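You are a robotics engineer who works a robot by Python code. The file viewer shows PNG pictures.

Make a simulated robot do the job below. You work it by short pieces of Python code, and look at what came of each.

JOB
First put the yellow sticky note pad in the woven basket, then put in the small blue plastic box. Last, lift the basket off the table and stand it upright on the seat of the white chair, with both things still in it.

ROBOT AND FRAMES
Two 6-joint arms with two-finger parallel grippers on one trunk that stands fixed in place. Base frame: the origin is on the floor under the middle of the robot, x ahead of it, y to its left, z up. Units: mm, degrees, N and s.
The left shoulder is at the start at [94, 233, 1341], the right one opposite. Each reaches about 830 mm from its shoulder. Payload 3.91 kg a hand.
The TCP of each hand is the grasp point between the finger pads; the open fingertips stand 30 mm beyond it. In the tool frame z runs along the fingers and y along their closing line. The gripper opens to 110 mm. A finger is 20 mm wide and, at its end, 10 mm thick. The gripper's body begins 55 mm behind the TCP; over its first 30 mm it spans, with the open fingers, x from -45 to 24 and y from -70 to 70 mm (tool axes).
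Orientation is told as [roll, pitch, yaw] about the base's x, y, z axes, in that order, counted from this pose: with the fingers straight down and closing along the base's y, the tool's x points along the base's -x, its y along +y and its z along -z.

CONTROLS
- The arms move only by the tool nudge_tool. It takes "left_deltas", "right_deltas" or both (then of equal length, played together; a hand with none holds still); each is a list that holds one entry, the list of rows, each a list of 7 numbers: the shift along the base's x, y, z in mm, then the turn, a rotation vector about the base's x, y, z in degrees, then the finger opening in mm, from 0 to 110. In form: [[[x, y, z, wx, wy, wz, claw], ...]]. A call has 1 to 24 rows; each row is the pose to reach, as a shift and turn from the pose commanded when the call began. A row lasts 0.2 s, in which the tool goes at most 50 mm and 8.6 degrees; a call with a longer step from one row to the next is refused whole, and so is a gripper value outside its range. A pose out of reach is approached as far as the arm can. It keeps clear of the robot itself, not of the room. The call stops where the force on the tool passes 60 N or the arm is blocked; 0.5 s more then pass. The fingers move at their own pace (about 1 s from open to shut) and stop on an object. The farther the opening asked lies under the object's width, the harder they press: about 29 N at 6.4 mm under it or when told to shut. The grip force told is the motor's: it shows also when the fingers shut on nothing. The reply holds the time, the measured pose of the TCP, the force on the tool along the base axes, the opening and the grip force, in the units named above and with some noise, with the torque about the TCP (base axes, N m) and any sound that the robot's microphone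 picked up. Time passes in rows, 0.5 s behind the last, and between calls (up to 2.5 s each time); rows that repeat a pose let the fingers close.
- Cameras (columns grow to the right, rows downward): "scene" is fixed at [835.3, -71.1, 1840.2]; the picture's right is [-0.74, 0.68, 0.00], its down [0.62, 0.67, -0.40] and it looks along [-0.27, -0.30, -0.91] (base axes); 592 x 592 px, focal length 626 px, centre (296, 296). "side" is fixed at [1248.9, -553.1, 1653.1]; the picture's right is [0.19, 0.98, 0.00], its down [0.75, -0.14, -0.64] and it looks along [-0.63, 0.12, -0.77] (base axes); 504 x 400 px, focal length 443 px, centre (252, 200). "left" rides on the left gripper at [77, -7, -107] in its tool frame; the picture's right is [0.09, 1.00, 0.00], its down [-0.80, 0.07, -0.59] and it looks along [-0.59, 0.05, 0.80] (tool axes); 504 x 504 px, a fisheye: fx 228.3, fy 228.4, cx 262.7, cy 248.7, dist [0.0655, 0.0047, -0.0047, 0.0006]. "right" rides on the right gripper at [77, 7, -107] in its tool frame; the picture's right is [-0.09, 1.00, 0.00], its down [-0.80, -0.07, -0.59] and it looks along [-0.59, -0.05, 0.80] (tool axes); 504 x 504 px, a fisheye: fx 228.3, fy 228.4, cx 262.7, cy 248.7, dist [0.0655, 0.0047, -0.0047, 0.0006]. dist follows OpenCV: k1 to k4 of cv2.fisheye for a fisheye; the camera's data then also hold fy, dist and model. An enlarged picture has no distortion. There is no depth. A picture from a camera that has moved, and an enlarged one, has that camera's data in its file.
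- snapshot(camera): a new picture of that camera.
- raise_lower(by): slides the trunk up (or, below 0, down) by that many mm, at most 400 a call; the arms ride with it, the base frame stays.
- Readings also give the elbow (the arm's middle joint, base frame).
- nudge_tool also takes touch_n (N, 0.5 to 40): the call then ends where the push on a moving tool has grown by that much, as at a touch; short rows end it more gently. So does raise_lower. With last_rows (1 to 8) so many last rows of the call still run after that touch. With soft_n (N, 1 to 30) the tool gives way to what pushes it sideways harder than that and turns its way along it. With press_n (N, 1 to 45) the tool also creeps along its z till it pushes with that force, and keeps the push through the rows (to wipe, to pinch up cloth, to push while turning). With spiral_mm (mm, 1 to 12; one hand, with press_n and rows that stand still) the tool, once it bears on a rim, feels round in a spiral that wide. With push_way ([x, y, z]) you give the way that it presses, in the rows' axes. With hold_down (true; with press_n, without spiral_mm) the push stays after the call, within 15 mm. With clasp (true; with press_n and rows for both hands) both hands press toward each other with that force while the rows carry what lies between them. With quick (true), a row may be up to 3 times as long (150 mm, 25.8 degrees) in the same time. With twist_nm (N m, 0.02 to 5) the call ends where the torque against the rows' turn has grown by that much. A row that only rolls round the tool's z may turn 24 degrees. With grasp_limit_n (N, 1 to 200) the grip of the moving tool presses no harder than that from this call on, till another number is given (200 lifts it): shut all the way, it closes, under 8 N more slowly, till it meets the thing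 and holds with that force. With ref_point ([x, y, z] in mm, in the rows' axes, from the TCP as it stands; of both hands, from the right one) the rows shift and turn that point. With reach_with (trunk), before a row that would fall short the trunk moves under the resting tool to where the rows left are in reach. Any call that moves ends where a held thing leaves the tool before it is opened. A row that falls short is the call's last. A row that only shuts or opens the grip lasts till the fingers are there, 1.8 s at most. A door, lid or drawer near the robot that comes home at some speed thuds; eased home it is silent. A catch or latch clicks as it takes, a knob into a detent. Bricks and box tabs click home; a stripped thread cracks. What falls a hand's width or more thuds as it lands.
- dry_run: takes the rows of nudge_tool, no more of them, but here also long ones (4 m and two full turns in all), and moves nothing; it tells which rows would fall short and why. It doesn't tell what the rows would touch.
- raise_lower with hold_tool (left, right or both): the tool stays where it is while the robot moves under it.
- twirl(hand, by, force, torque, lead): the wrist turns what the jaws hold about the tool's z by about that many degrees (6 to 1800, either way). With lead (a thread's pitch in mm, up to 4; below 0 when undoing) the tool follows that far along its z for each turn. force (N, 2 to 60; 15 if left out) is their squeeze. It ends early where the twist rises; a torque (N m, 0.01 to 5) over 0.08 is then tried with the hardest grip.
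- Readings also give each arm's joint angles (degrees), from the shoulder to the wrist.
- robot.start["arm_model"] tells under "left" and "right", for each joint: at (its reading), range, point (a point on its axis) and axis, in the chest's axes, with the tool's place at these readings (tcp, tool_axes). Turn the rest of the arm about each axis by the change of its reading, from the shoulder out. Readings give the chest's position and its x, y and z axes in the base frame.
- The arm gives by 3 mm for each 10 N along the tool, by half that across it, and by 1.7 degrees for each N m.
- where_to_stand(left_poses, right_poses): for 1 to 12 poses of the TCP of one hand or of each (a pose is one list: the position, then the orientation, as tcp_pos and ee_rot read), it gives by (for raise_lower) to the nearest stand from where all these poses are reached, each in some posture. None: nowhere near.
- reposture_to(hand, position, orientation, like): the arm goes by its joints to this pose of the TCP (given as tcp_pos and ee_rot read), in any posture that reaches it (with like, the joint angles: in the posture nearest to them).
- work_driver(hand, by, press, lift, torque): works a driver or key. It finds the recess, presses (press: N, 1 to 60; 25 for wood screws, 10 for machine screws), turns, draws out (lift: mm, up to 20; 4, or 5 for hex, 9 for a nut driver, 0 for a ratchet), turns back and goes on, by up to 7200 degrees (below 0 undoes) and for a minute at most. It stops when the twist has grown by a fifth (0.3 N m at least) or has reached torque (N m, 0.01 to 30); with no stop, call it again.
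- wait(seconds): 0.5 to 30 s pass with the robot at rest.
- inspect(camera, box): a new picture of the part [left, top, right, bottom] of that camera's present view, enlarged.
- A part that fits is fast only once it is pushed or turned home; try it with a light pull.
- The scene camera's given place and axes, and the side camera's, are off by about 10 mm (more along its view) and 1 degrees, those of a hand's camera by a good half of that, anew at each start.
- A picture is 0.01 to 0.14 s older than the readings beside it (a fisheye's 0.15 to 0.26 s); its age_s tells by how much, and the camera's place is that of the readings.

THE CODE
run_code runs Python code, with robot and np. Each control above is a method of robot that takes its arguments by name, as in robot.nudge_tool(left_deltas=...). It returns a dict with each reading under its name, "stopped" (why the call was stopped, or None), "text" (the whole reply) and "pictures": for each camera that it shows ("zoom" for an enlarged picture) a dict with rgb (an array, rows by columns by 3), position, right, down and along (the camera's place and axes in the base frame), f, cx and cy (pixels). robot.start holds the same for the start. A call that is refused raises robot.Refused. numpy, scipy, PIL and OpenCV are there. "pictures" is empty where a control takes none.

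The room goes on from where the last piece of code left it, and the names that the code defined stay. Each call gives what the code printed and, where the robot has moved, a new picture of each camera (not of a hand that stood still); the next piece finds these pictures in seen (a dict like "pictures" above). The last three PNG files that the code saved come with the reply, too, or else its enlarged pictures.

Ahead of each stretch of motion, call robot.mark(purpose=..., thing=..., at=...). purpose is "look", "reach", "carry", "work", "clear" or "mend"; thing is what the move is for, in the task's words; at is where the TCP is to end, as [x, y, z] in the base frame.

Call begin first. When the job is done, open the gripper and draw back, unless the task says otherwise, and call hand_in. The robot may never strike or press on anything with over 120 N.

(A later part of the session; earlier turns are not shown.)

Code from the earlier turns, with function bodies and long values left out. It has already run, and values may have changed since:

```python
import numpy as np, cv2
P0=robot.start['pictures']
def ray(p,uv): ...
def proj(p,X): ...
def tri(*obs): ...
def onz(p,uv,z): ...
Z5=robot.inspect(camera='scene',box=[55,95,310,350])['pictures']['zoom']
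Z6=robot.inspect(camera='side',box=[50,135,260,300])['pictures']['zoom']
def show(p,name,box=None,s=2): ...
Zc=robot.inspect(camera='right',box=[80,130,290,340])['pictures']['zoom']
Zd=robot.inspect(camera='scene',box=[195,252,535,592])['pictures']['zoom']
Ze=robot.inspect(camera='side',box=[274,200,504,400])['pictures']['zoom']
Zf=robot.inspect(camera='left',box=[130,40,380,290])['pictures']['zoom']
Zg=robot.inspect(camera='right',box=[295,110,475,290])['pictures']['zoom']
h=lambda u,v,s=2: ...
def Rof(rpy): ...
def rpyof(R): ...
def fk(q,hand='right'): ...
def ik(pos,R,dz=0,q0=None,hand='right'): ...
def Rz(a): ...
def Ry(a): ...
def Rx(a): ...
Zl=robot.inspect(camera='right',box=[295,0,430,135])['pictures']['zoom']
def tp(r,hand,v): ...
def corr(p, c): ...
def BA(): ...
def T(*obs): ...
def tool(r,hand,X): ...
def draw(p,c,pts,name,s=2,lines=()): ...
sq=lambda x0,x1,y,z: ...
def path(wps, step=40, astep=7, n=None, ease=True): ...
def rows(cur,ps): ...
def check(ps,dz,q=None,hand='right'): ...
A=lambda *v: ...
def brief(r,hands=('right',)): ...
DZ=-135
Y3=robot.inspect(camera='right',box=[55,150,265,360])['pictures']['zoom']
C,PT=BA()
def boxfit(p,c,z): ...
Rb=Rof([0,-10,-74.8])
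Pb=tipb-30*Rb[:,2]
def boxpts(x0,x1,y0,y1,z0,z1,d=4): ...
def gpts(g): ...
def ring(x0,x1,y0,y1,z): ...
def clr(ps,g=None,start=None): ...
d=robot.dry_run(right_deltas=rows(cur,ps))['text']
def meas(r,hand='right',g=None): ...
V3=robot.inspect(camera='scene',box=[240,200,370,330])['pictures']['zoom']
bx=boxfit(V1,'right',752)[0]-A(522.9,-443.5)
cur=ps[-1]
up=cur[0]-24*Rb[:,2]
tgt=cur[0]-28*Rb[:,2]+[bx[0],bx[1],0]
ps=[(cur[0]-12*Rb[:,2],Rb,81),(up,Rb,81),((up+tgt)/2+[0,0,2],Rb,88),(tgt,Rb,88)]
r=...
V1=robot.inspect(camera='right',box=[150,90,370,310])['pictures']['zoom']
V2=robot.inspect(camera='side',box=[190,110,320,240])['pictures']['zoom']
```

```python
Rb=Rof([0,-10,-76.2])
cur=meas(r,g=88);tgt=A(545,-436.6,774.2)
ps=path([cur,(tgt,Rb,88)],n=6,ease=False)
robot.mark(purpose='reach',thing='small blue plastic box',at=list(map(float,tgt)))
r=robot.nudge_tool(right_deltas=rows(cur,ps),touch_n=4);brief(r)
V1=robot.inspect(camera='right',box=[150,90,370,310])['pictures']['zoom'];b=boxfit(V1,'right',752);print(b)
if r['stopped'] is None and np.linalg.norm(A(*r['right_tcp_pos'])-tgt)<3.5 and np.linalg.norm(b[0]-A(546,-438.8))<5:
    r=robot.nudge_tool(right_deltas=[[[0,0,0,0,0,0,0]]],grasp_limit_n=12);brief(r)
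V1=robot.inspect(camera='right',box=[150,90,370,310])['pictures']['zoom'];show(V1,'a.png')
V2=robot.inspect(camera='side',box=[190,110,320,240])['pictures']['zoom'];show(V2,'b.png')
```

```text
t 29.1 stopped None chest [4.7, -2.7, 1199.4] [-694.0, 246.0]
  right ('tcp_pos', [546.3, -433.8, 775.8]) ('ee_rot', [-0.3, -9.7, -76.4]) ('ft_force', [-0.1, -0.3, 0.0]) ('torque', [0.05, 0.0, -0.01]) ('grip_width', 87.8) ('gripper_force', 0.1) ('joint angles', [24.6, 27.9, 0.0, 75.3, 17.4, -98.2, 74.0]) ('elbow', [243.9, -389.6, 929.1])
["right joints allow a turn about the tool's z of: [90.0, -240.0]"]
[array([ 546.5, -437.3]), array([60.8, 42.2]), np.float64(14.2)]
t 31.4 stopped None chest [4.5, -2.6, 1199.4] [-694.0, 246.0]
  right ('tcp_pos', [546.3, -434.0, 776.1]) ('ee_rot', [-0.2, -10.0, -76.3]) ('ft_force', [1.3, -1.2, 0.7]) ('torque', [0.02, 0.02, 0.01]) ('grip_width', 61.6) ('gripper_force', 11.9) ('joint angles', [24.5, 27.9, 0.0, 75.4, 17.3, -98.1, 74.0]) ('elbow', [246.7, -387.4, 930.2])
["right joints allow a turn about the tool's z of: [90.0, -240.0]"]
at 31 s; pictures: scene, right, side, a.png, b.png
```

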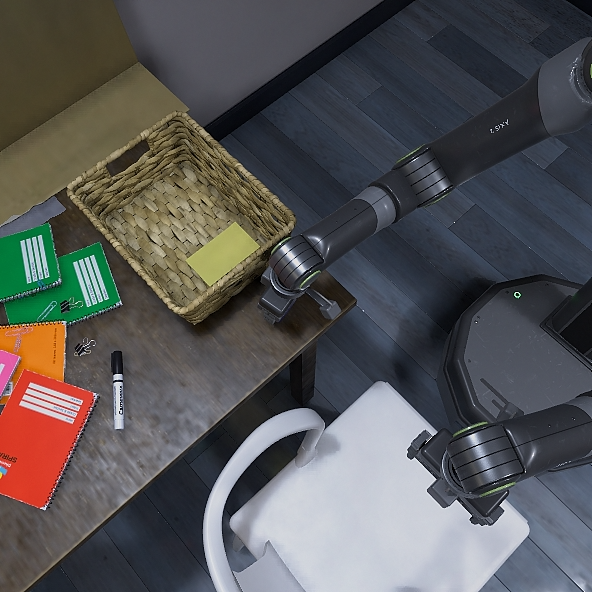

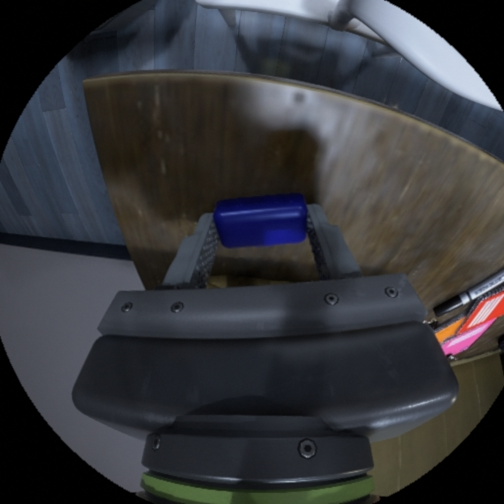

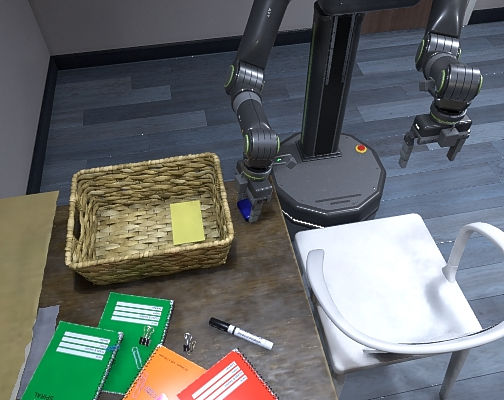

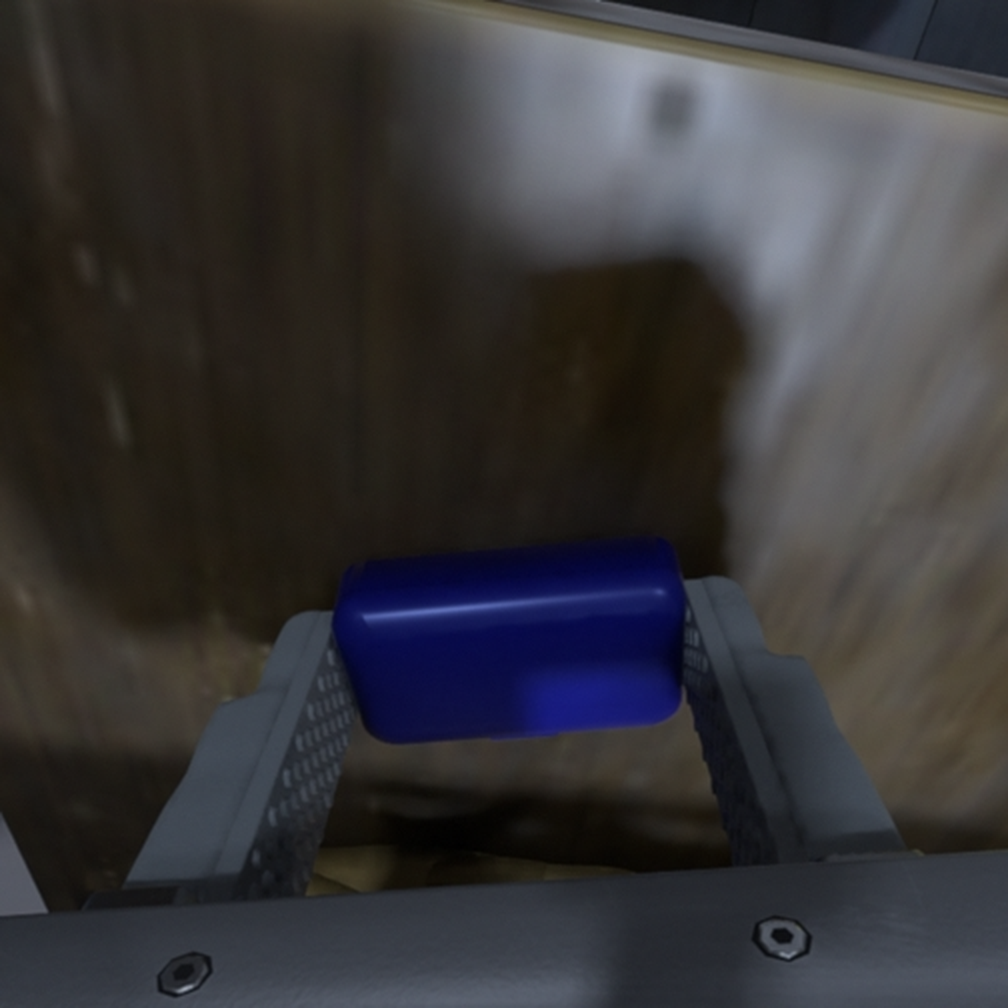

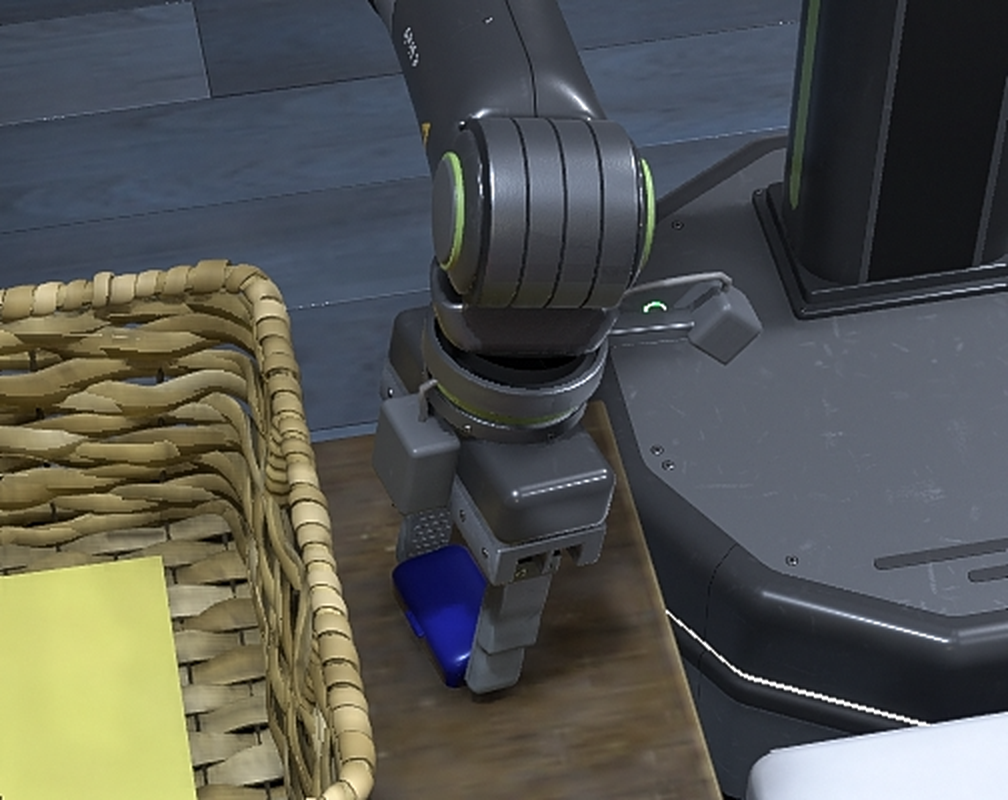

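```python
cur=(A(*r['right_tcp_pos']),Rb,0)
x,y=534,-668
ps=[(cur[0]+[0,1,6],Rb,0)]+path([(cur[0]+[0,1,6],Rb,0),(A(544,-428,885),Ry(-3)@Rb,0),(A(541,-470,938),Ry(-7)@Rb,0),(A(538,-570,935),Ry(-4)@Rb,0),(A(x+1,y+12,880),Rb,0),(A(x,y,802),Rb,0)],step=38)
q=check(ps+[(A(x,y,781),Rb,0)],DZ,r['right_joint angles'])
print(clr(ps+[(A(x,y,781),Rb,0)],g=76,start=cur))
d=robot.dry_run(right_deltas=rows(cur,ps+[(A(x,y,781),Rb,0)]))['text'];print(d)
if 'short' not in d:
    robot.mark(purpose='carry',thing='small blue plastic box',at=[x,y,785])
    r=robot.nudge_tool(right_deltas=rows(cur,ps));brief(r);S6=r
    V4=robot.inspect(camera='right',box=[120,40,400,320])['pictures']['zoom']
    V5=robot.inspect(camera='side',box=[90,130,240,280])['pictures']['zoom']
    show(V4,'a.png');show(V5,'b.png')
```

```text
[ 546. -433.  782.] [  0. -10. -76.] 0 [ 25.2  28.1   0.   75.9  17.5 -99.3  74. ] 0.0 [ 251. -389.  927.] [ 538. -401.  969.]
   [ 546. -431.  797.] [  0. -10. -76.] 0 [  25.5   28.8    0.    78.2   18.2 -101.7   74.6] 0.0 [ 252. -393.  929.] [ 538. -399.  984.]
   [ 546. -429.  827.] [  1. -10. -76.] 0 [  26.2   30.3    0.    82.6   20.1 -106.    76. ] 0.0 [ 255. -401.  936.] [ 535. -397. 1014.]
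   [ 545. -428.  864.] [  2. -10. -77.] 0 [  27.4   32.7    0.    87.6   22.9 -110.6   78. ] 0.0 [ 259. -412.  946.] [ 530. -396. 1051.]
   [ 543. -432.  901.] [  4. -11. -77.] 0 [  28.6   35.9    0.    91.7   26.8 -113.7   80.2] 0.0 [ 263. -428.  960.] [ 523. -400. 1087.]
   [ 542. -454.  931.] [  6. -11. -77.] 0 [  29.    41.5    0.    93.3   32.7 -113.1   81.7] 0.0 [ 258. -455.  981.] [ 513. -422. 1116.]
   [ 540. -490.  938.] [  7. -12. -77.] 0 [  28.5   46.7    0.    90.1   37.1 -109.5   79.9] 0.0 [ 248. -478. 1000.] [ 510. -458. 1123.]
   [ 539. -527.  937.] [  6. -11. -77.] 0 [  28.7   50.3    0.    84.3   39.5 -106.4   75.8] 0.0 [ 243. -493. 1015.] [ 513. -495. 1122.]
   [ 538. -564.  935.] [  4. -11. -77.] 0 [  29.7   52.9    0.    77.3   40.6 -103.7   70.6] 0.0 [ 243. -502. 1029.] [ 517. -532. 1121.]
   [ 537. -601.  927.] [  3. -11. -77.] 0 [  31.3   54.2    0.    68.9   40.1 -100.6   64.5] 0.0 [ 247. -506. 1039.] [ 521. -569. 1113.]
   [ 536. -633.  908.] [  1. -10. -76.] 0 [ 33.4  54.    0.   59.1  38.  -96.5  58. ] 0.0 [ 255. -504. 1045.] [ 525. -601. 1095.]
   [ 535. -656.  879.] [  0. -10. -76.] 0 [ 35.5  52.8   0.   49.   35.6 -90.9  52.5] 0.0 [ 266. -498. 1046.] [ 527. -624. 1066.]
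   [ 534. -665.  843.] [  0. -10. -76.] 0 [ 36.4  50.7   0.   41.2  33.9 -84.4  49.4] 0.0 [ 274. -489. 1040.] [ 527. -633. 1030.]
   [ 534. -668.  815.] [  0. -10. -76.] 0 [ 37.6  48.9   0.   34.6  32.5 -79.2  47.1] 0.0 [ 283. -480. 1037.] [ 526. -636. 1002.]
   [ 534. -668.  802.] [  0. -10. -76.] 0 [ 38.5  48.    0.   31.1  31.9 -76.6  46. ] 0.0 [ 288. -476. 1037.] [ 526. -636.  989.]
   [ 534. -668.  781.] [  0. -10. -76.] 0 [ 40.7  46.5   0.   23.8  30.7 -71.5  43.7] 0.0 [ 301. -467. 1039.] [ 526. -636.  968.]
[23, 22, 24, 39, 34, 29, 30, 31, 43, 43, 33, 26, 18, 12, 9, 5]
every row is in reach
t 35.5 stopped None chest [5.3, -3.3, 1200.0] [-694.0, 246.0]
  right ('tcp_pos', [532.7, -668.5, 801.3]) ('ee_rot', [-0.1, -10.0, -76.2]) ('ft_force', [-0.9, -0.5, -0.1]) ('torque', [0.0, -0.02, 0.02]) ('grip_width', 61.6) ('gripper_force', 11.3) ('joint angles', [36.2, 48.3, 0.0, 34.8, 32.8, -77.6, 47.4]) ('elbow', [279.9, -477.6, 1036.6])
["right joints allow a turn about the tool's z of: [120.0, -210.0]"]
at 36 s; pictures: scene, right, side, a.png, b.png
```

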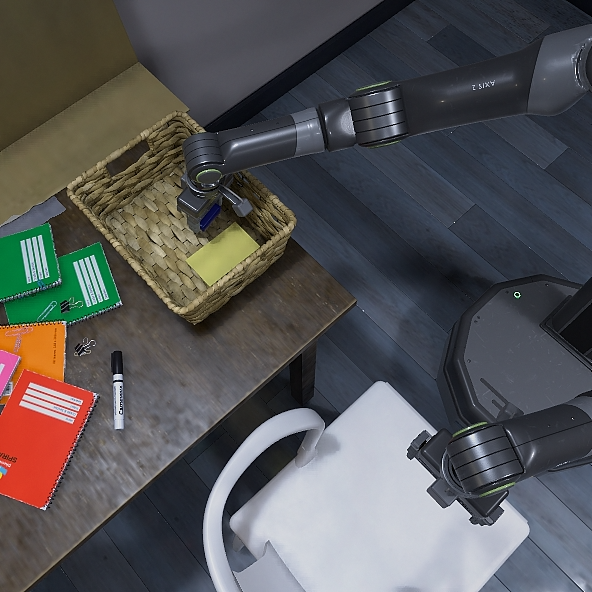

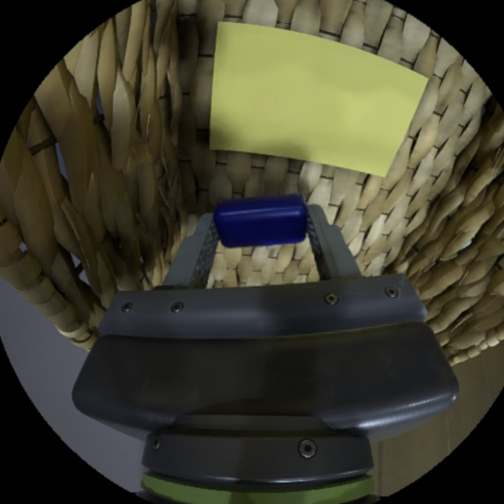

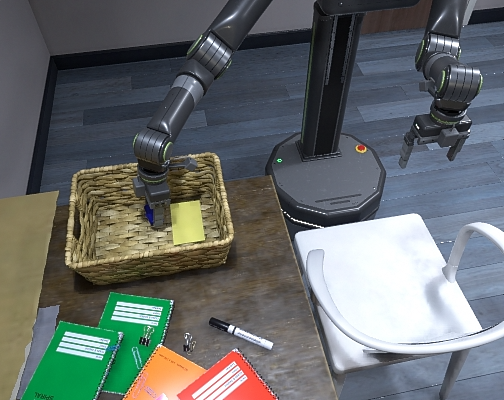

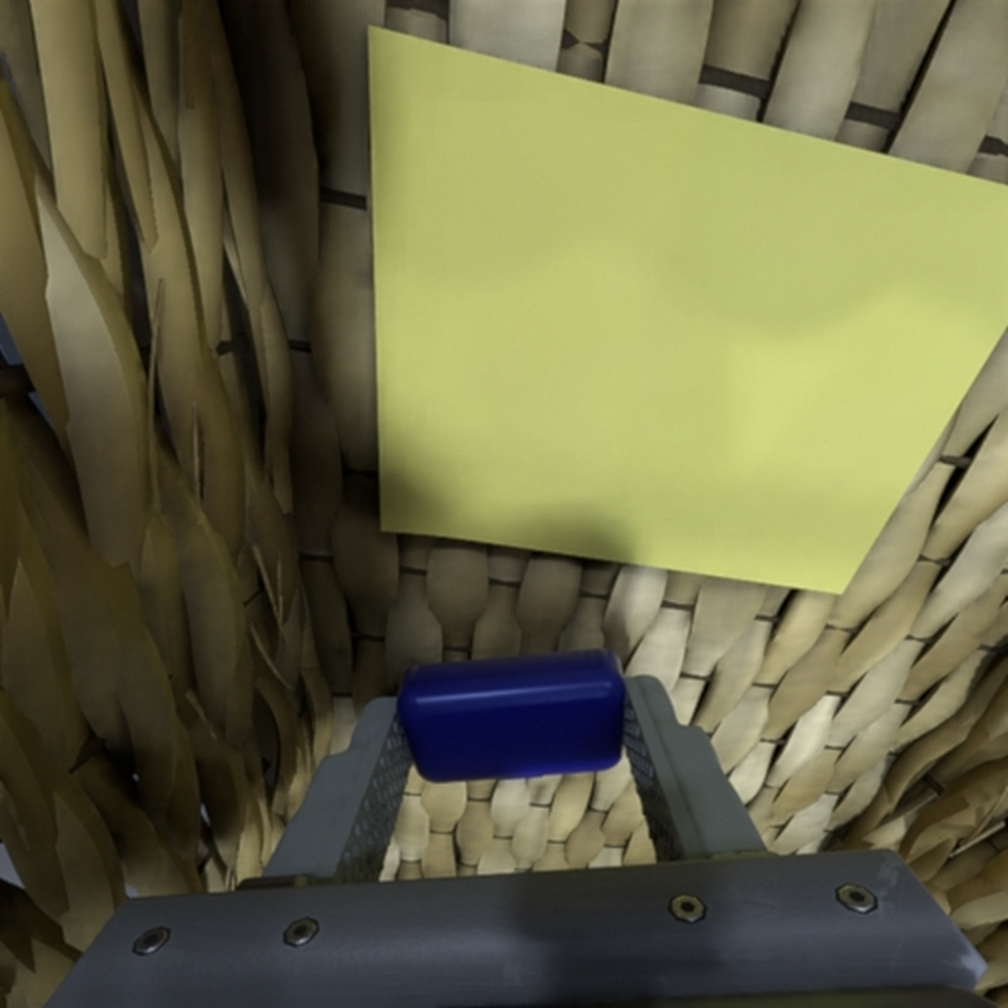

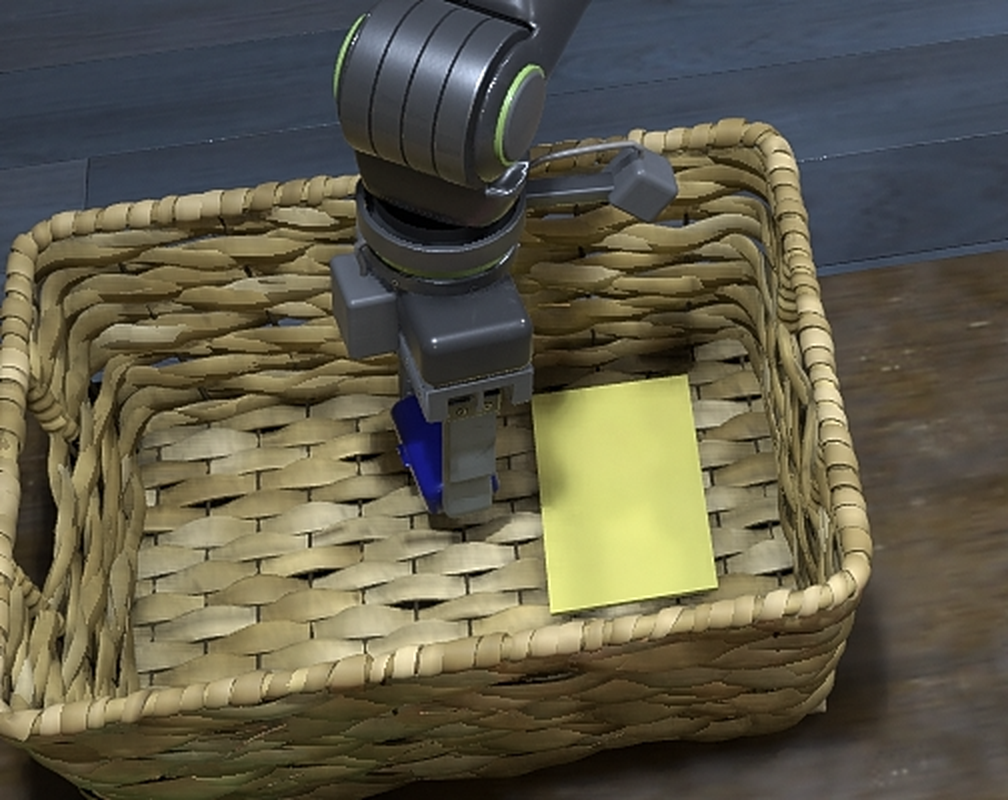

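```python
zs=[-4,-8,-11]+list(np.arange(-12.5,-22,-1.5))
rw=[[min(6,2.5*(i+1)),0,float(z),0,0,0,0] for i,z in enumerate(zs)]
d=robot.dry_run(right_deltas=[rw])['text'];print(d)
if 'short' not in d:
    r=robot.nudge_tool(right_deltas=[rw],touch_n=2.5);brief(r)
    if r['stopped'] and r['right_tcp_pos'][2]<789:
        robot.mark(purpose='clear',thing='small blue plastic box',at=r['right_tcp_pos'])
        r=robot.nudge_tool(right_deltas=[[[0,0,0,0,0,0,75]]]);brief(r)
V4=robot.inspect(camera='right',box=[120,40,400,320])['pictures']['zoom'];show(V4,'a.png')
```

```text
every row is in reach
t 37.7 stopped stopped in row 9 (right hand): the force on the tool changed by as much as was asked; the commanded pose now lies on the row's line, as far along as the tool got chest [5.3, -3.0, 1200.0] [-694.0, 246.0]
  right ('tcp_pos', [540.8, -669.9, 784.2]) ('ee_rot', [-0.1, -10.0, -76.2]) ('ft_force', [1.2, 0.3, 1.2]) ('torque', [0.0, 0.01, 0.01]) ('grip_width', 61.6) ('gripper_force', 11.1) ('joint angles', [41.0, 46.5, 0.0, 24.1, 30.5, -71.9, 44.0]) ('elbow', [301.6, -471.0, 1047.8])
["right joints allow a turn about the tool's z of: [130.0, -210.0]", "stopped in row 9 (right hand): the force on the tool changed by as much as was asked; the commanded pose now lies on the row's line, as far along as the tool got"]
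t 39.1 stopped None chest [5.3, -3.3, 1200.0] [-694.0, 246.0]
  right ('tcp_pos', [539.1, -669.0, 785.2]) ('ee_rot', [-0.2, -9.8, -76.2]) ('ft_force', [-0.1, 0.3, 0.7]) ('torque', [0.01, 0.01, 0.01]) ('grip_width', 75.5) ('gripper_force', 0.1) ('joint angles', [40.7, 46.6, 0.0, 24.7, 30.6, -72.3, 44.1]) ('elbow', [299.8, -467.6, 1042.8])
["right joints allow a turn about the tool's z of: [120.0, -210.0]"]
at 39 s; pictures: scene, right, side, a.png
```

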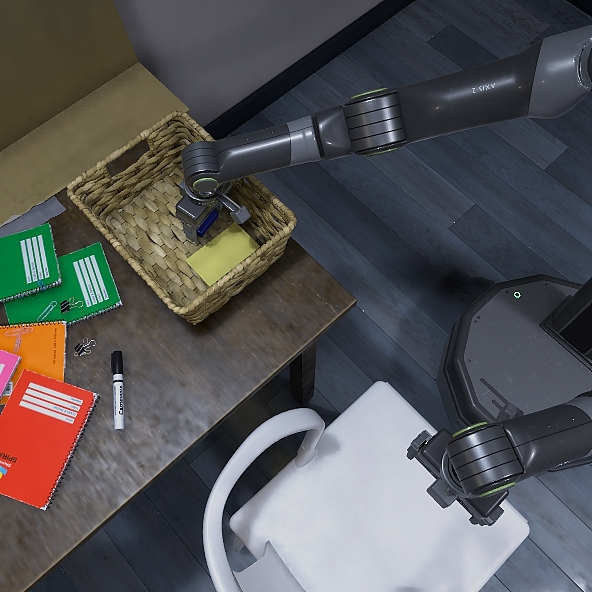

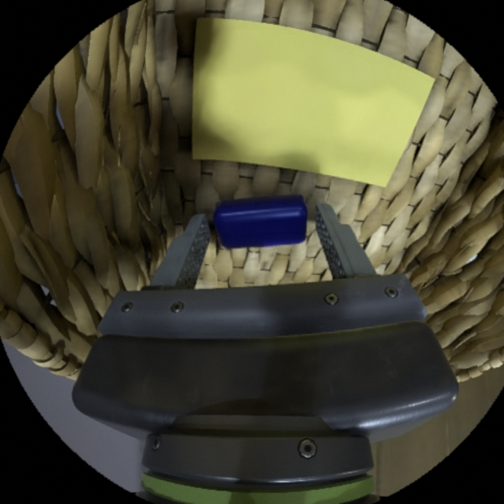

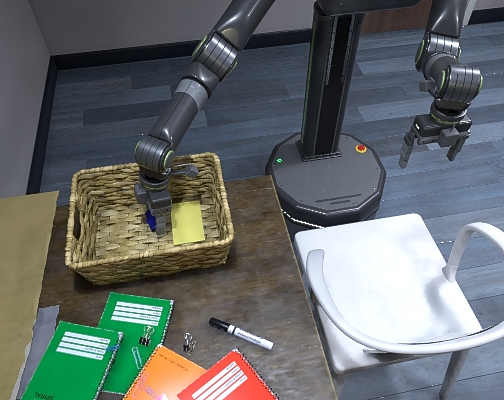

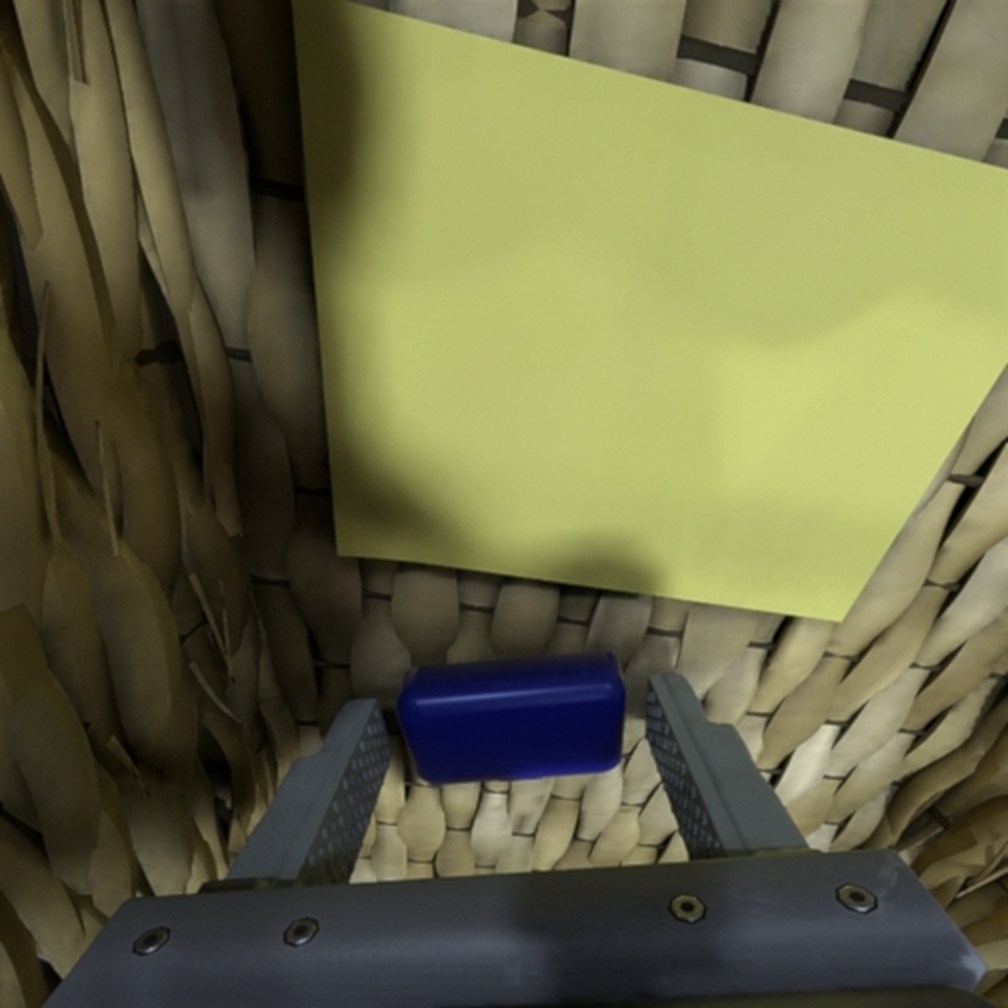

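```python
def dense(L,n=25): 
    L=np.array(L,float);return np.vstack([np.linspace(a,b,n,endpoint=False) for a,b in zip(L[:-1],L[1:])]+[L[-1:]])
def curve(ca,pa,La,cb,pb,Lb):
    B=dense(Lb)/2
    for a in np.array(La)/2:
        res=[T((ca,pa,a),(cb,pb,b)) for b in B];i=int(np.argmin([x[1][0] for x in res]));print('  ',res[i],(B[i]*2).round())
print('+y arm');curve('side',Ze,[(795,310),(803,264),(818,205),(838,155),(865,118),(900,105),(950,120),(1000,170)],'left',Zf,[(712,580),(730,573),(755,571),(780,573),(800,585),(815,610),(826,650),(824,700),(808,750)])
print('-y arm');curve('scene',Zd,[(380,730),(393,687),(412,640),(418,595),(380,582),(300,600),(220,660),(130,755),(80,850),(60,960),(75,1080)],'left',Zf,[(335,540),(318,527),(290,517),(262,516),(235,530),(212,565),(197,620),(202,680),(230,760),(300,850),(400,895)])
print('back');curve('side',Ze,[(500,580),(600,593),(700,595),(800,586),(900,562)],'left',Zf,[(300,850),(400,895),(530,910),(650,895),(740,848)])
print('post feet',T(('side',Ze,h(761,274)),('left',Zf,h(717,552)),('right',Zg,h(500,500))),T(('scene',Zd,h(362,751)),('left',Zf,h(337,567))))
for uv in [(704,585),(344,550),(290,230),(801,295),(338,715),(690,745),(550,240),(515,718)]: print(uv,onz(corr(Zf,C['left']),h(*uv),410))
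# near wall of the basket
print('rim');curve('side',Z6,[(130,84),(190,75),(240,68),(300,59),(350,54)],'scene',Z5,[(292,47),(310,58),(350,97),(400,143),(440,182),(480,218),(520,256),(548,284)])
for uv in [(280,377),(400,366),(520,355),(620,346),(740,333)]: print('rim from right',onz(corr(Zc,C['right']),h(*uv),863))
for uv in [(420,330),(520,315),(620,306),(740,294)]: print('outer silhouette',[onz(corr(Zc,C['right']),h(*uv),z) for z in (742,780,820)])
show(Y3,'a.png')
```

```text
+y arm
   (array([661.3, 201.3, 381.4]), [0.1, 0.1]) [729. 574.]
   (array([650.2, 193. , 436.8]), [0.2, 0.2]) [736. 573.]
   (array([636.4, 188.2, 501.9]), [0.1, 0.1]) [752. 571.]
   (array([626.8, 189.1, 554.7]), [0.1, 0.1]) [772. 572.]
   (array([624.9, 194.7, 597.4]), [0.0, 0.0]) [794. 582.]
   (array([635.9, 204. , 625.6]), [0.2, 0.2]) [812. 605.]
   (array([664.2, 219.4, 642.1]), [0.2, 0.2]) [826. 648.]
   (array([704.6, 236.5, 634.3]), [0.1, 0.1]) [824. 694.]
-y arm
   (array([ 720.9, -186.6,  832.7]), [0.1, 0.1]) [244. 778.]
   (array([ 652.1, -247.3,  428.2]), [0.1, 0.1]) [320. 529.]
   (array([ 633.5, -251.2,  499. ]), [0.2, 0.2]) [292. 518.]
   (array([ 625.8, -256.2,  584.2]), [0.0, 0.0]) [251. 522.]
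   (array([ 646.6, -266.1,  645.7]), [0.4, 0.4]) [213. 564.]
   (array([ 658.6, -328.3,  430.4]), [0.1, 0.1]) [240. 527.]
   (array([ 696.7, -395.3,  106.1]), [0.0, 0.0]) [283. 517.]
   (array([ 786.6, -469.3, -338.2]), [0.2, 0.2]) [323. 531.]
   (array([ 857.3, -272. ,  631.9]), [0.2, 0.2]) [258. 796.]
   (array([ 898.8, -233.9,  652.6]), [0.0, 0.0]) [297. 846.]
   (array([ 929.6, -184.8,  649.4]), [1.0, 1.0]) [352. 873.]
back
   (array([ 915.1, -208.8,  652.1]), [1.0, 1.0]) [324. 861.]
   (array([ 935.1, -157.8,  657.7]), [0.4, 0.4]) [376. 884.]
   (array([ 947.6, -102.6,  658.5]), [0.5, 0.5]) [431. 899.]
   (array([952.8, -43.5, 655.9]), [0.7, 0.7]) [488. 905.]
   (array([950.9,  16.6, 657.6]), [0.7, 0.7]) [544. 908.]
post feet (array([637.5, 175. , 406.8]), [0.3, 0.7, 0.6]) (array([ 691.3, -234.8,  415.7]), [2.0, 2.0])
(704, 585) [670.7 168.8 410. ]
(344, 550) [ 673.8 -229.1  410. ]
(290, 230) [ 427.8 -253.   410. ]
(801, 295) [425.3 195.  410. ]
(338, 715) [ 865.8 -253.3  410. ]
(690, 745) [863.3 199.  410. ]
(550, 240) [412.2 -31.7 410. ]
(515, 718) [848.2 -30.6 410. ]
rim
   (array([ 583.8, -769.6, 1050.3]), [2.4, 2.4]) [292.  47.]
   (array([ 584.8, -747.1, 1054.1]), [0.1, 0.1]) [324.  72.]
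   (array([ 584.9, -727.7, 1054.5]), [0.1, 0.1]) [358. 104.]
   (array([ 584.2, -704.3, 1054.5]), [0.0, 0.0]) [402. 145.]
   (array([ 583.8, -684.9, 1053.3]), [0.1, 0.1]) [438. 180.]
rim from right [ 447.2 -781.7  863. ]
rim from right [ 447.5 -718.3  863. ]
rim from right [ 447.8 -655.9  863. ]
rim from right [ 448.2 -604.7  863. ]
rim from right [ 447.5 -543.9  863. ]
outer silhouette [array([ 467.2, -774.5,  742. ]), array([ 455.7, -751.2,  780. ]), array([ 443.7, -726.6,  820. ])]
outer silhouette [array([ 464. , -707.4,  742. ]), array([ 452.8, -688.9,  780. ]), array([ 441. , -669.5,  820. ])]
outer silhouette [array([ 464.6, -642.8,  742. ]), array([ 453.4, -629. ,  780. ]), array([ 441.5, -614.5,  820. ])]
outer silhouette [array([ 464.6, -566.3,  742. ]), array([ 453.3, -558. ,  780. ]), array([ 441.5, -549.3,  820. ])]
at 39 s; pictures: a.png
```

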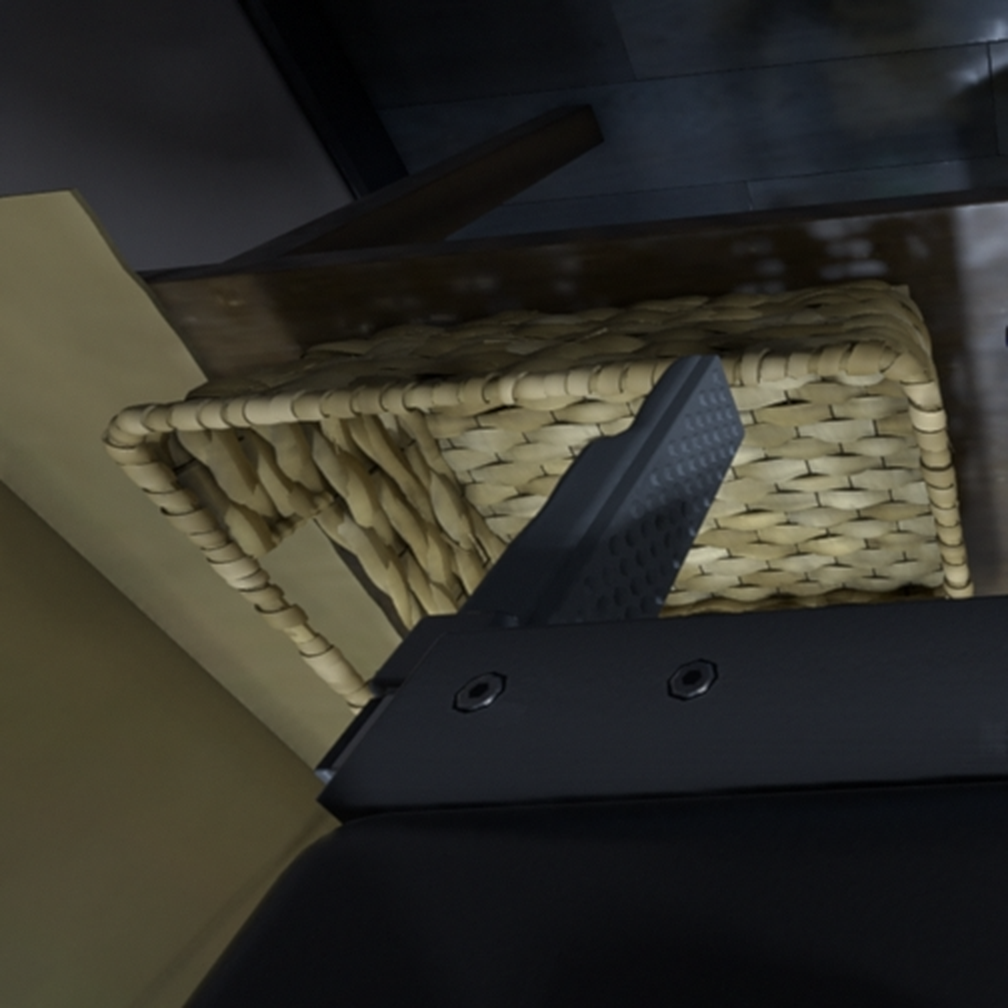

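```python
for roll in (0,8):
    Rg=Ry(-9)@Rof([0,roll,-90]);print('roll',roll,Rg[:,2].round(2))
    for dz in (-135,-85,-60):
        print(' dz',dz);q=r['right_joint angles']
        for p in [(453.5,-668,828),(453.5,-668,875),(470,-500,875),(480,-350,875),(490,-250,875),(490,-150,875),(490,-80,840),(490,-30,790),(490,-30,700),(490,-30,620),(490,-30,560),(490,-30,498)]:
            o=ik(A(*p),Rg,dz,q);q=o[0];print('   ',p,*o)
```

```text
[ 0.16  0.   -0.99]
 dz -135
    (453.5, -668, 828) [ 14.5  60.8   0.   58.8  61.9 -79.8  66.2] 0.0 [ 165. -537. 1036.] [ 424. -668. 1016.]
    (453.5, -668, 875) [ 14.1  65.6   0.   63.8  65.8 -83.7  69.6] 0.0 [ 158. -551. 1061.] [ 424. -668. 1063.]
    (470, -500, 875) [ 11.4  55.1   0.   95.3  55.2 -95.1  97.2] 0.0 [ 157. -520. 1003.] [ 440. -500. 1063.]
    (480, -350, 875) [  17.6   31.2    0.   109.7   34.3 -114.7  105.4] 0.0 [ 207. -411.  916.] [ 450. -350. 1063.]
    (490, -250, 875) [  19.    11.6    0.   110.    14.2 -115.    99.7] 31.8 [ 219. -299.  877.] [ 457. -261. 1040.]
    (490, -150, 875) [  20.   -13.8    0.   108.9  -16.5 -115.    89.4] 28.2 [ 211. -145.  880.] [ 452. -140. 1042.]
    (490, -80, 840) [  20.5  -23.     0.   101.5  -24.  -111.5   90.4] 2.9 [203. -92. 897.] [ 463.  -83. 1028.]
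    (490, -30, 790) [  21.2  -23.     0.    88.3  -20.4 -101.7   96.3] 29.3 [206. -92. 898.] [484. -54. 975.]
    (490, -30, 700) [ 16.5 -23.    0.   75.9 -22.1 -84.6  99.4] 11.1 [184. -94. 889.] [469. -39. 885.]
    (490, -30, 620) [ 17.4 -20.6   0.   59.5 -21.9 -69.4 105.3] 0.0 [ 191. -107.  886.] [460. -30. 808.]
    (490, -30, 560) [ 23.8 -17.4   0.   38.7 -20.3 -55.2 112.1] 0.0 [ 227. -122.  894.] [460. -30. 748.]
    (490, -30, 498) [ 35.7 -14.9   0.    7.1 -21.4 -34.  122.9] 20.9 [ 285. -127.  926.] [446. -38. 701.]
 dz -85
    (453.5, -668, 828) [ 16.2  55.8   0.   51.1  58.2 -74.9  61.5] 0.0 [ 178. -521. 1063.] [ 424. -668. 1016.]
    (453.5, -668, 875) [ 14.6  60.5   0.   58.4  61.7 -79.5  66. ] 0.0 [ 166. -536. 1085.] [ 424. -668. 1063.]
    (470, -500, 875) [  9.8  49.7   0.   90.8  49.5 -91.   93. ] 0.0 [ 152. -500. 1025.] [ 440. -500. 1063.]
    (480, -350, 875) [  13.9   27.3    0.   105.    28.6 -107.8  100.6] 0.0 [ 187. -392.  948.] [ 450. -350. 1063.]
    (490, -250, 875) [  17.4    8.2    0.   106.8    8.8 -114.5   96.8] 0.0 [ 209. -279.  920.] [ 460. -250. 1063.]
    (490, -150, 875) [  18.5  -11.3    0.   104.9  -12.2 -113.5   91.4] 0.0 [ 205. -161.  924.] [ 460. -150. 1063.]
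    (490, -80, 840) [  16.4  -22.7    0.    96.1  -23.1 -102.5   91.6] 0.0 [184. -96. 938.] [ 460.  -80. 1028.]
    (490, -30, 790) [ 18.1 -23.    0.   81.8 -21.1 -92.2  97.7] 20.8 [192. -93. 942.] [477. -47. 974.]
    (490, -30, 700) [ 15.9 -22.3   0.   67.  -23.  -75.2 102.7] 0.0 [182. -98. 937.] [460. -30. 888.]
    (490, -30, 620) [ 22.3 -17.9   0.   43.1 -20.5 -58.  110.7] 0.0 [ 218. -120.  941.] [460. -30. 808.]
    (490, -30, 560) [ 36.5 -15.1   0.    7.1 -21.  -35.2 122.9] 12.1 [ 289. -125.  979.] [452. -35. 756.]
    (490, -30, 498) [ 32.5 -14.1   0.    7.1 -22.8 -29.2 122.9] 58.8 [ 273. -135.  964.] [423. -52. 730.]
 dz -60
    (453.5, -668, 828) [ 17.6  53.4   0.   46.1  56.7 -72.   58.5] 0.0 [ 187. -511. 1079.] [ 424. -668. 1016.]
    (453.5, -668, 875) [ 15.3  58.    0.   54.8  59.8 -77.2  63.7] 0.0 [ 171. -528. 1098.] [ 424. -668. 1063.]
    (470, -500, 875) [  9.3  47.1   0.   88.   46.9 -88.6  90.8] 0.0 [ 151. -489. 1038.] [ 440. -500. 1063.]
    (480, -350, 875) [  12.5   25.6    0.   102.2   26.2 -104.1   98.4] 0.0 [ 178. -383.  966.] [ 450. -350. 1063.]
    (490, -250, 875) [  15.6    7.3    0.   103.9    7.6 -109.9   95.6] 0.0 [ 198. -275.  940.] [ 460. -250. 1063.]
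    (490, -150, 875) [  16.5  -11.3    0.   102.   -11.9 -108.8   91.6] 0.0 [ 195. -162.  945.] [ 460. -150. 1063.]
    (490, -80, 840) [ 15.1 -21.9   0.   92.8 -22.1 -98.3  92.7] 0.0 [ 178. -101.  959.] [ 460.  -80. 1028.]
    (490, -30, 790) [ 17.  -23.    0.   78.2 -21.7 -87.4  98.7] 15.0 [187. -94. 965.] [472. -42. 974.]
    (490, -30, 700) [ 17.1 -20.9   0.   60.9 -22.1 -70.4 104.8] 0.0 [ 189. -106.  961.] [460. -30. 888.]
    (490, -30, 620) [ 27.  -16.6   0.   30.5 -20.1 -50.2 114.8] 0.0 [ 243. -125.  976.] [460. -30. 808.]
    (490, -30, 560) [ 34.8 -14.7   0.    7.1 -21.8 -32.6 122.9] 30.6 [ 282. -129.  998.] [440. -42. 770.]
    (490, -30, 498) [ 31.1 -13.7   0.    7.1 -23.3 -27.2 122.9] 78.5 [ 267. -138.  985.] [412. -58. 746.]
roll 8 [ 0.15  0.14 -0.98]
 dz -135
    (453.5, -668, 828) [ 18.6  60.7   0.   49.6  68.3 -83.   58.3] 0.0 [ 182. -535. 1042.] [ 424. -694. 1014.]
    (453.5, -668, 875) [ 17.8  65.2   0.   55.4  71.9 -86.9  62.5] 0.0 [ 173. -549. 1064.] [ 424. -694. 1061.]
    (470, -500, 875) [ 11.2  57.4   0.   91.   65.2 -91.9  93.9] 0.0 [ 154. -528. 1014.] [ 441. -526. 1061.]
    (480, -350, 875) [  16.6   35.9    0.   107.5   46.7 -108.8  107.8] 0.0 [ 198. -436.  930.] [ 451. -376. 1061.]
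    (490, -250, 875) [  19.5   17.2    0.   110.2   29.3 -115.   106.1] 16.5 [ 222. -332.  887.] [ 458. -286. 1050.]
    (490, -150, 875) [  20.1   -6.2    0.   109.     2.3 -115.    97.1] 29.8 [ 218. -190.  873.] [ 458. -176. 1037.]
    (490, -80, 840) [  19.9  -19.2    0.   103.6  -11.9 -112.8   93.5] 0.0 [ 205. -114.  888.] [ 461. -106. 1026.]
    (490, -30, 790) [  18.3  -23.     0.    92.4  -14.  -101.1   95.3] 12.8 [193. -93. 893.] [471. -67. 974.]
    (490, -30, 700) [ 14.1 -22.1   0.   79.9 -14.2 -84.3  96.6] 0.0 [ 173. -100.  883.] [461. -56. 886.]
    (490, -30, 620) [ 16.1 -18.1   0.   62.4 -10.9 -68.9  99.9] 0.0 [ 187. -122.  879.] [461. -56. 806.]
    (490, -30, 560) [ 21.7 -15.2   0.   42.8  -8.4 -54.3 103.3] 0.0 [ 218. -136.  886.] [461. -56. 746.]
    (490, -30, 498) [ 35.4 -12.8   0.    7.1  -5.  -30.1 108.2] 15.3 [ 288. -140.  923.] [450. -61. 695.]
 dz -85
    (453.5, -668, 828) [ 21.2  55.9   0.   40.3  64.7 -78.1  52.2] 0.0 [ 200. -519. 1073.] [ 424. -694. 1014.]
    (453.5, -668, 875) [ 18.7  60.4   0.   49.1  68.1 -82.7  58. ] 0.0 [ 183. -534. 1091.] [ 424. -694. 1061.]
    (470, -500, 875) [ 10.   51.9   0.   86.4  59.8 -88.5  89.4] 0.0 [ 152. -509. 1036.] [ 441. -526. 1061.]
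    (480, -350, 875) [  13.3   31.8    0.   102.8   40.8 -103.2  102.1] 0.0 [ 181. -416.  960.] [ 451. -376. 1061.]
    (490, -250, 875) [  16.8   13.2    0.   106.1   22.7 -111.6  101.3] 0.0 [ 206. -310.  924.] [ 461. -276. 1061.]
    (490, -150, 875) [  18.2   -6.3    0.   105.7    1.9 -113.6   96.1] 0.0 [ 207. -191.  919.] [ 461. -176. 1061.]
    (490, -80, 840) [  16.1  -18.5    0.    97.9  -10.8 -103.8   93.4] 0.0 [ 187. -120.  929.] [ 461. -106. 1026.]
    (490, -30, 790) [ 15.2 -23.    0.   86.1 -14.7 -91.7  95.5] 4.4 [178. -95. 937.] [464. -60. 975.]
    (490, -30, 700) [ 14.8 -19.6   0.   69.7 -12.1 -75.   98.5] 0.0 [ 179. -114.  929.] [461. -56. 886.]
    (490, -30, 620) [ 20.3 -15.7   0.   46.8  -8.8 -57.1 102.6] 0.0 [ 211. -134.  933.] [461. -56. 806.]
    (490, -30, 560) [ 36.2 -13.    0.    7.1  -4.9 -31.3 108.4] 6.3 [ 291. -138.  976.] [456. -58. 750.]
    (490, -30, 498) [ 32.2 -12.3   0.    7.1  -5.5 -25.7 107.1] 54.0 [ 274. -146.  962.] [426. -72. 725.]
 dz -60
    (453.5, -668, 828) [ 23.6  53.6   0.   33.5  63.  -75.   48. ] 0.0 [ 215. -509. 1092.] [ 424. -694. 1014.]
    (453.5, -668, 875) [ 19.8  58.    0.   44.9  66.2 -80.4  55.2] 0.0 [ 191. -526. 1106.] [ 424. -694. 1061.]
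    (470, -500, 875) [  9.6  49.3   0.   83.5  57.3 -86.5  87. ] 0.0 [ 152. -498. 1048.] [ 441. -526. 1061.]
    (480, -350, 875) [  12.    29.8    0.   100.    38.3 -100.1   99.4] 0.0 [ 174. -406.  977.] [ 451. -376. 1061.]
    (490, -250, 875) [  15.1   12.1    0.   103.2   21.  -107.5   99.2] 0.0 [ 196. -304.  944.] [ 461. -276. 1061.]
    (490, -150, 875) [  16.3   -6.5    0.   102.8    1.5 -108.9   95.2] 0.0 [ 197. -191.  940.] [ 461. -176. 1061.]
    (490, -80, 840) [ 14.8 -17.9   0.   94.6 -10.1 -99.3  93.5] 0.0 [ 180. -124.  951.] [ 461. -106. 1026.]
    (490, -30, 790) [ 14.2 -22.8   0.   82.5 -14.9 -87.   96. ] 0.0 [173. -96. 960.] [461. -56. 976.]
    (490, -30, 700) [ 15.8 -18.4   0.   63.7 -11.1 -69.9  99.6] 0.0 [ 185. -120.  954.] [461. -56. 886.]
    (490, -30, 620) [ 24.3 -14.5   0.   35.7  -7.7 -49.5 104.4] 0.0 [ 232. -138.  966.] [461. -56. 806.]
    (490, -30, 560) [ 34.5 -12.7   0.    7.1  -5.2 -28.9 107.9] 25.2 [ 284. -141.  995.] [443. -64. 764.]
    (490, -30, 498) [ 30.9 -12.    0.    7.1  -5.6 -23.8 106.6] 74.0 [ 268. -148.  982.] [415. -77. 742.]
at 39 s; pictures: none, as the robot has not moved
```

```python
print('cabinet',onz(corr(Zl,C['right']),h(712,945),0),'bin',onz(corr(P0['left'],C['left']),(462,262),0))
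Rg=Ry(-9)@Rof([0,5,-90]);Pg=A(453.5,-667,830)
cur=meas(r,g=75.5)
ps=path([cur,(A(537,-666,850),Ry(-1)@Rof([0,-7,-79]),75.5),(A(520,-669,918),Ry(-4)@Rof([0,-2,-84]),75.5),(A(470,-674,930),Ry(-8)@Rof([0,3,-89]),70),(Pg-80*Rg[:,2]+[5,0,0],Rg,66),(Pg-52*Rg[:,2],Rg,66)],step=32)
q=check(ps+[(Pg,Rg,66)],DZ,r['right_joint angles'])
print(clr(ps+[(Pg,Rg,66)],start=cur))
curL=meas(r,'left',110)
pl=path([curL,(A(570,160,890),Rof([0,-9,5]),110),(A(520,360,870),Rof([0,-9,15]),110)],step=40,n=len(ps))
check(pl,DZ,r['left_joint angles'],'left')
print(np.linalg.norm(np.diff([curL[0]]+[p[0] for p in pl],axis=0),axis=1).max())
print(robot.dry_run(right_deltas=rows(cur,ps),left_deltas=rows(curL,pl))['text'])
carry=[(453.5,-667,918),(480,-400,905),(505,-170,875),(510,-70,835),(510,-30,785),(510,-30,680)]
check([(A(*p),Rg,0) for p in carry],-45,q)
print(robot.where_to_stand(right_poses=[[*p,*map(float,rpyof(Rg))] for p in carry])['text'])
print(robot.where_to_stand(right_poses=[[510,-30,495,*map(float,rpyof(Rg))],[500,-38,610,*map(float,rpyof(Rg))]])['text'])
```

```text
cabinet [ 988.3 1520.     0. ] bin [1355.  1755.3    0. ]
   [ 539. -668.  797.] [ -0.  -9. -77.] 76 [ 41.9  47.3   0.   24.6  30.7 -74.1  44.2] 0.0 [ 303. -469. 1046.] [ 532. -638.  985.]
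   [ 538. -667.  821.] [  0.  -9. -78.] 76 [ 39.9  49.    0.   31.7  32.9 -79.7  47. ] 0.0 [ 292. -479. 1046.] [ 531. -639. 1009.]
   [ 537. -666.  851.] [  1.  -7. -79.] 76 [ 39.   51.4   0.   37.3  35.8 -85.2  49.8] 0.0 [ 283. -489. 1052.] [ 529. -643. 1040.]
   [ 533. -667.  881.] [  2.  -6. -81.] 76 [ 38.5  54.    0.   41.6  39.4 -89.8  52.4] 0.0 [ 275. -500. 1061.] [ 524. -649. 1070.]
   [ 525. -668.  910.] [  3.  -4. -83.] 76 [ 37.4  57.3   0.   45.7  44.4 -93.7  55.6] 0.0 [ 263. -513. 1071.] [ 513. -658. 1099.]
   [ 501. -671.  926.] [  6.  -0. -86.] 74 [ 31.5  62.2   0.   52.   55.  -94.7  61. ] 0.0 [ 230. -533. 1077.] [ 482. -672. 1115.]
   [ 472. -674.  930.] [  8.   3. -89.] 70 [ 23.1  67.5   0.   58.3  66.3 -92.4  65.6] 0.0 [ 189. -552. 1085.] [ 446. -683. 1118.]
   [ 448. -674.  914.] [  9.   5. -89.] 66 [ 15.7  69.9   0.   61.4  73.7 -88.   66.8] 0.0 [ 158. -561. 1087.] [ 418. -690. 1101.]
   [ 445. -673.  892.] [  9.   5. -89.] 66 [ 14.7  68.1   0.   60.6  72.7 -86.1  65.9] 0.0 [ 157. -557. 1075.] [ 416. -689. 1079.]
   [ 445. -672.  881.] [  9.   5. -89.] 66 [ 14.5  67.1   0.   60.1  72.  -85.3  65.5] 0.0 [ 158. -554. 1070.] [ 416. -688. 1068.]
   [ 454. -667.  830.] [  9.   5. -89.] 66 [ 16.7  61.    0.   53.9  66.4 -81.8  61.8] 0.0 [ 174. -537. 1040.] [ 424. -684. 1017.]
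[12, 15, 19, 23, 24, 19, 21, 21, 22, 23, 10]
   [598.  -1. 922.] [ 0. -1.  0.] 110 [  53.2  -16.5    0.    65.4   -6.1 -115.    22. ] 4.9 [347. 100. 997.] [ 596.   -2. 1109.]
   [592.  36. 913.] [ 0. -4.  1.] 110 [  47.6  -14.8    0.    73.6   -8.3 -115.    18.3] 8.8 [333. 116. 972.] [ 582.   33. 1097.]
   [585.  81. 903.] [ 0. -7.  2.] 110 [  41.7  -11.6    0.    82.3   -8.6 -115.    14.9] 10.6 [317. 140. 946.] [ 564.   78. 1085.]
   [576. 127. 895.] [ 0. -9.  4.] 110 [  37.2   -7.1    0.    88.8   -6.1 -115.    13.3] 12.1 [304. 171. 926.] [ 550.  124. 1074.]
   [567. 173. 888.] [-0. -9.  5.] 110 [  33.8   -1.1    0.    92.8   -0.9 -115.    13.6] 15.4 [295. 210. 913.] [ 540.  170. 1065.]
   [557. 219. 882.] [-0. -9.  7.] 110 [  30.9    5.8    0.    95.8    5.9 -115.    15.4] 16.6 [285. 255. 906.] [ 529.  217. 1058.]
   [546. 264. 877.] [-0. -9. 10.] 110 [  28.2   13.3    0.    98.2   13.4 -115.    18.2] 13.4 [272. 302. 905.] [ 517.  264. 1056.]
   [534. 310. 873.] [-0. -9. 12.] 110 [  25.7   20.7    0.   100.    20.7 -115.    21.5] 5.5 [257. 348. 910.] [ 505.  306. 1057.]
   [525. 344. 871.] [-0. -9. 14.] 110 [  23.9   26.3    0.   100.6   25.9 -114.2   24. ] 0.0 [245. 380. 918.] [ 496.  337. 1058.]
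   [520. 360. 870.] [ 0. -9. 15.] 110 [  22.8   29.     0.   100.5   28.5 -113.    25.1] 0.0 [238. 396. 922.] [ 491.  352. 1058.]
47.29680649385436
left hand would fall short: row 2, 3, 4, 5, 6, 7, 8, 9, 10 (row 2: joint 5 at its end (1 is at the shoulder); short by 37.0 mm and 3.0 degrees; another posture of the arm reaches the last pose; with reach_with the robot looks for a place from which the rows are in reach)
   [ 454. -667.  918.] [  9.   5. -89.] 0 [ 16.7  60.8   0.   53.7  66.2 -81.6  61.6] 0.0 [ 174. -537. 1129.] [ 424. -684. 1105.]
   [ 480. -400.  905.] [  9.   5. -89.] 0 [ 12.   37.3   0.   98.2  42.6 -98.4  98.7] 0.0 [ 171. -444. 1017.] [ 450. -416. 1092.]
   [ 505. -170.  875.] [  9.   5. -89.] 0 [  17.5   -3.8    0.    98.3    1.2 -105.9   95.2] 0.0 [ 205. -206.  956.] [ 475. -186. 1062.]
   [510. -70. 835.] [  9.   5. -89.] 0 [ 17.9 -18.1   0.   86.1 -13.  -94.2  96. ] 0.0 [ 196. -121.  972.] [ 480.  -86. 1022.]
   [510. -30. 785.] [  9.   5. -89.] 0 [ 18.4 -20.9   0.   73.7 -15.9 -82.7  99.7] 0.0 [ 196. -105.  978.] [480. -46. 972.]
   [510. -30. 680.] [  9.   5. -89.] 0 [ 23.5 -16.2   0.   46.7 -12.1 -60.6 105.5] 0.0 [ 226. -129.  981.] [480. -46. 867.]
by: None
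by: None
at 39 s; pictures: scene, side
```

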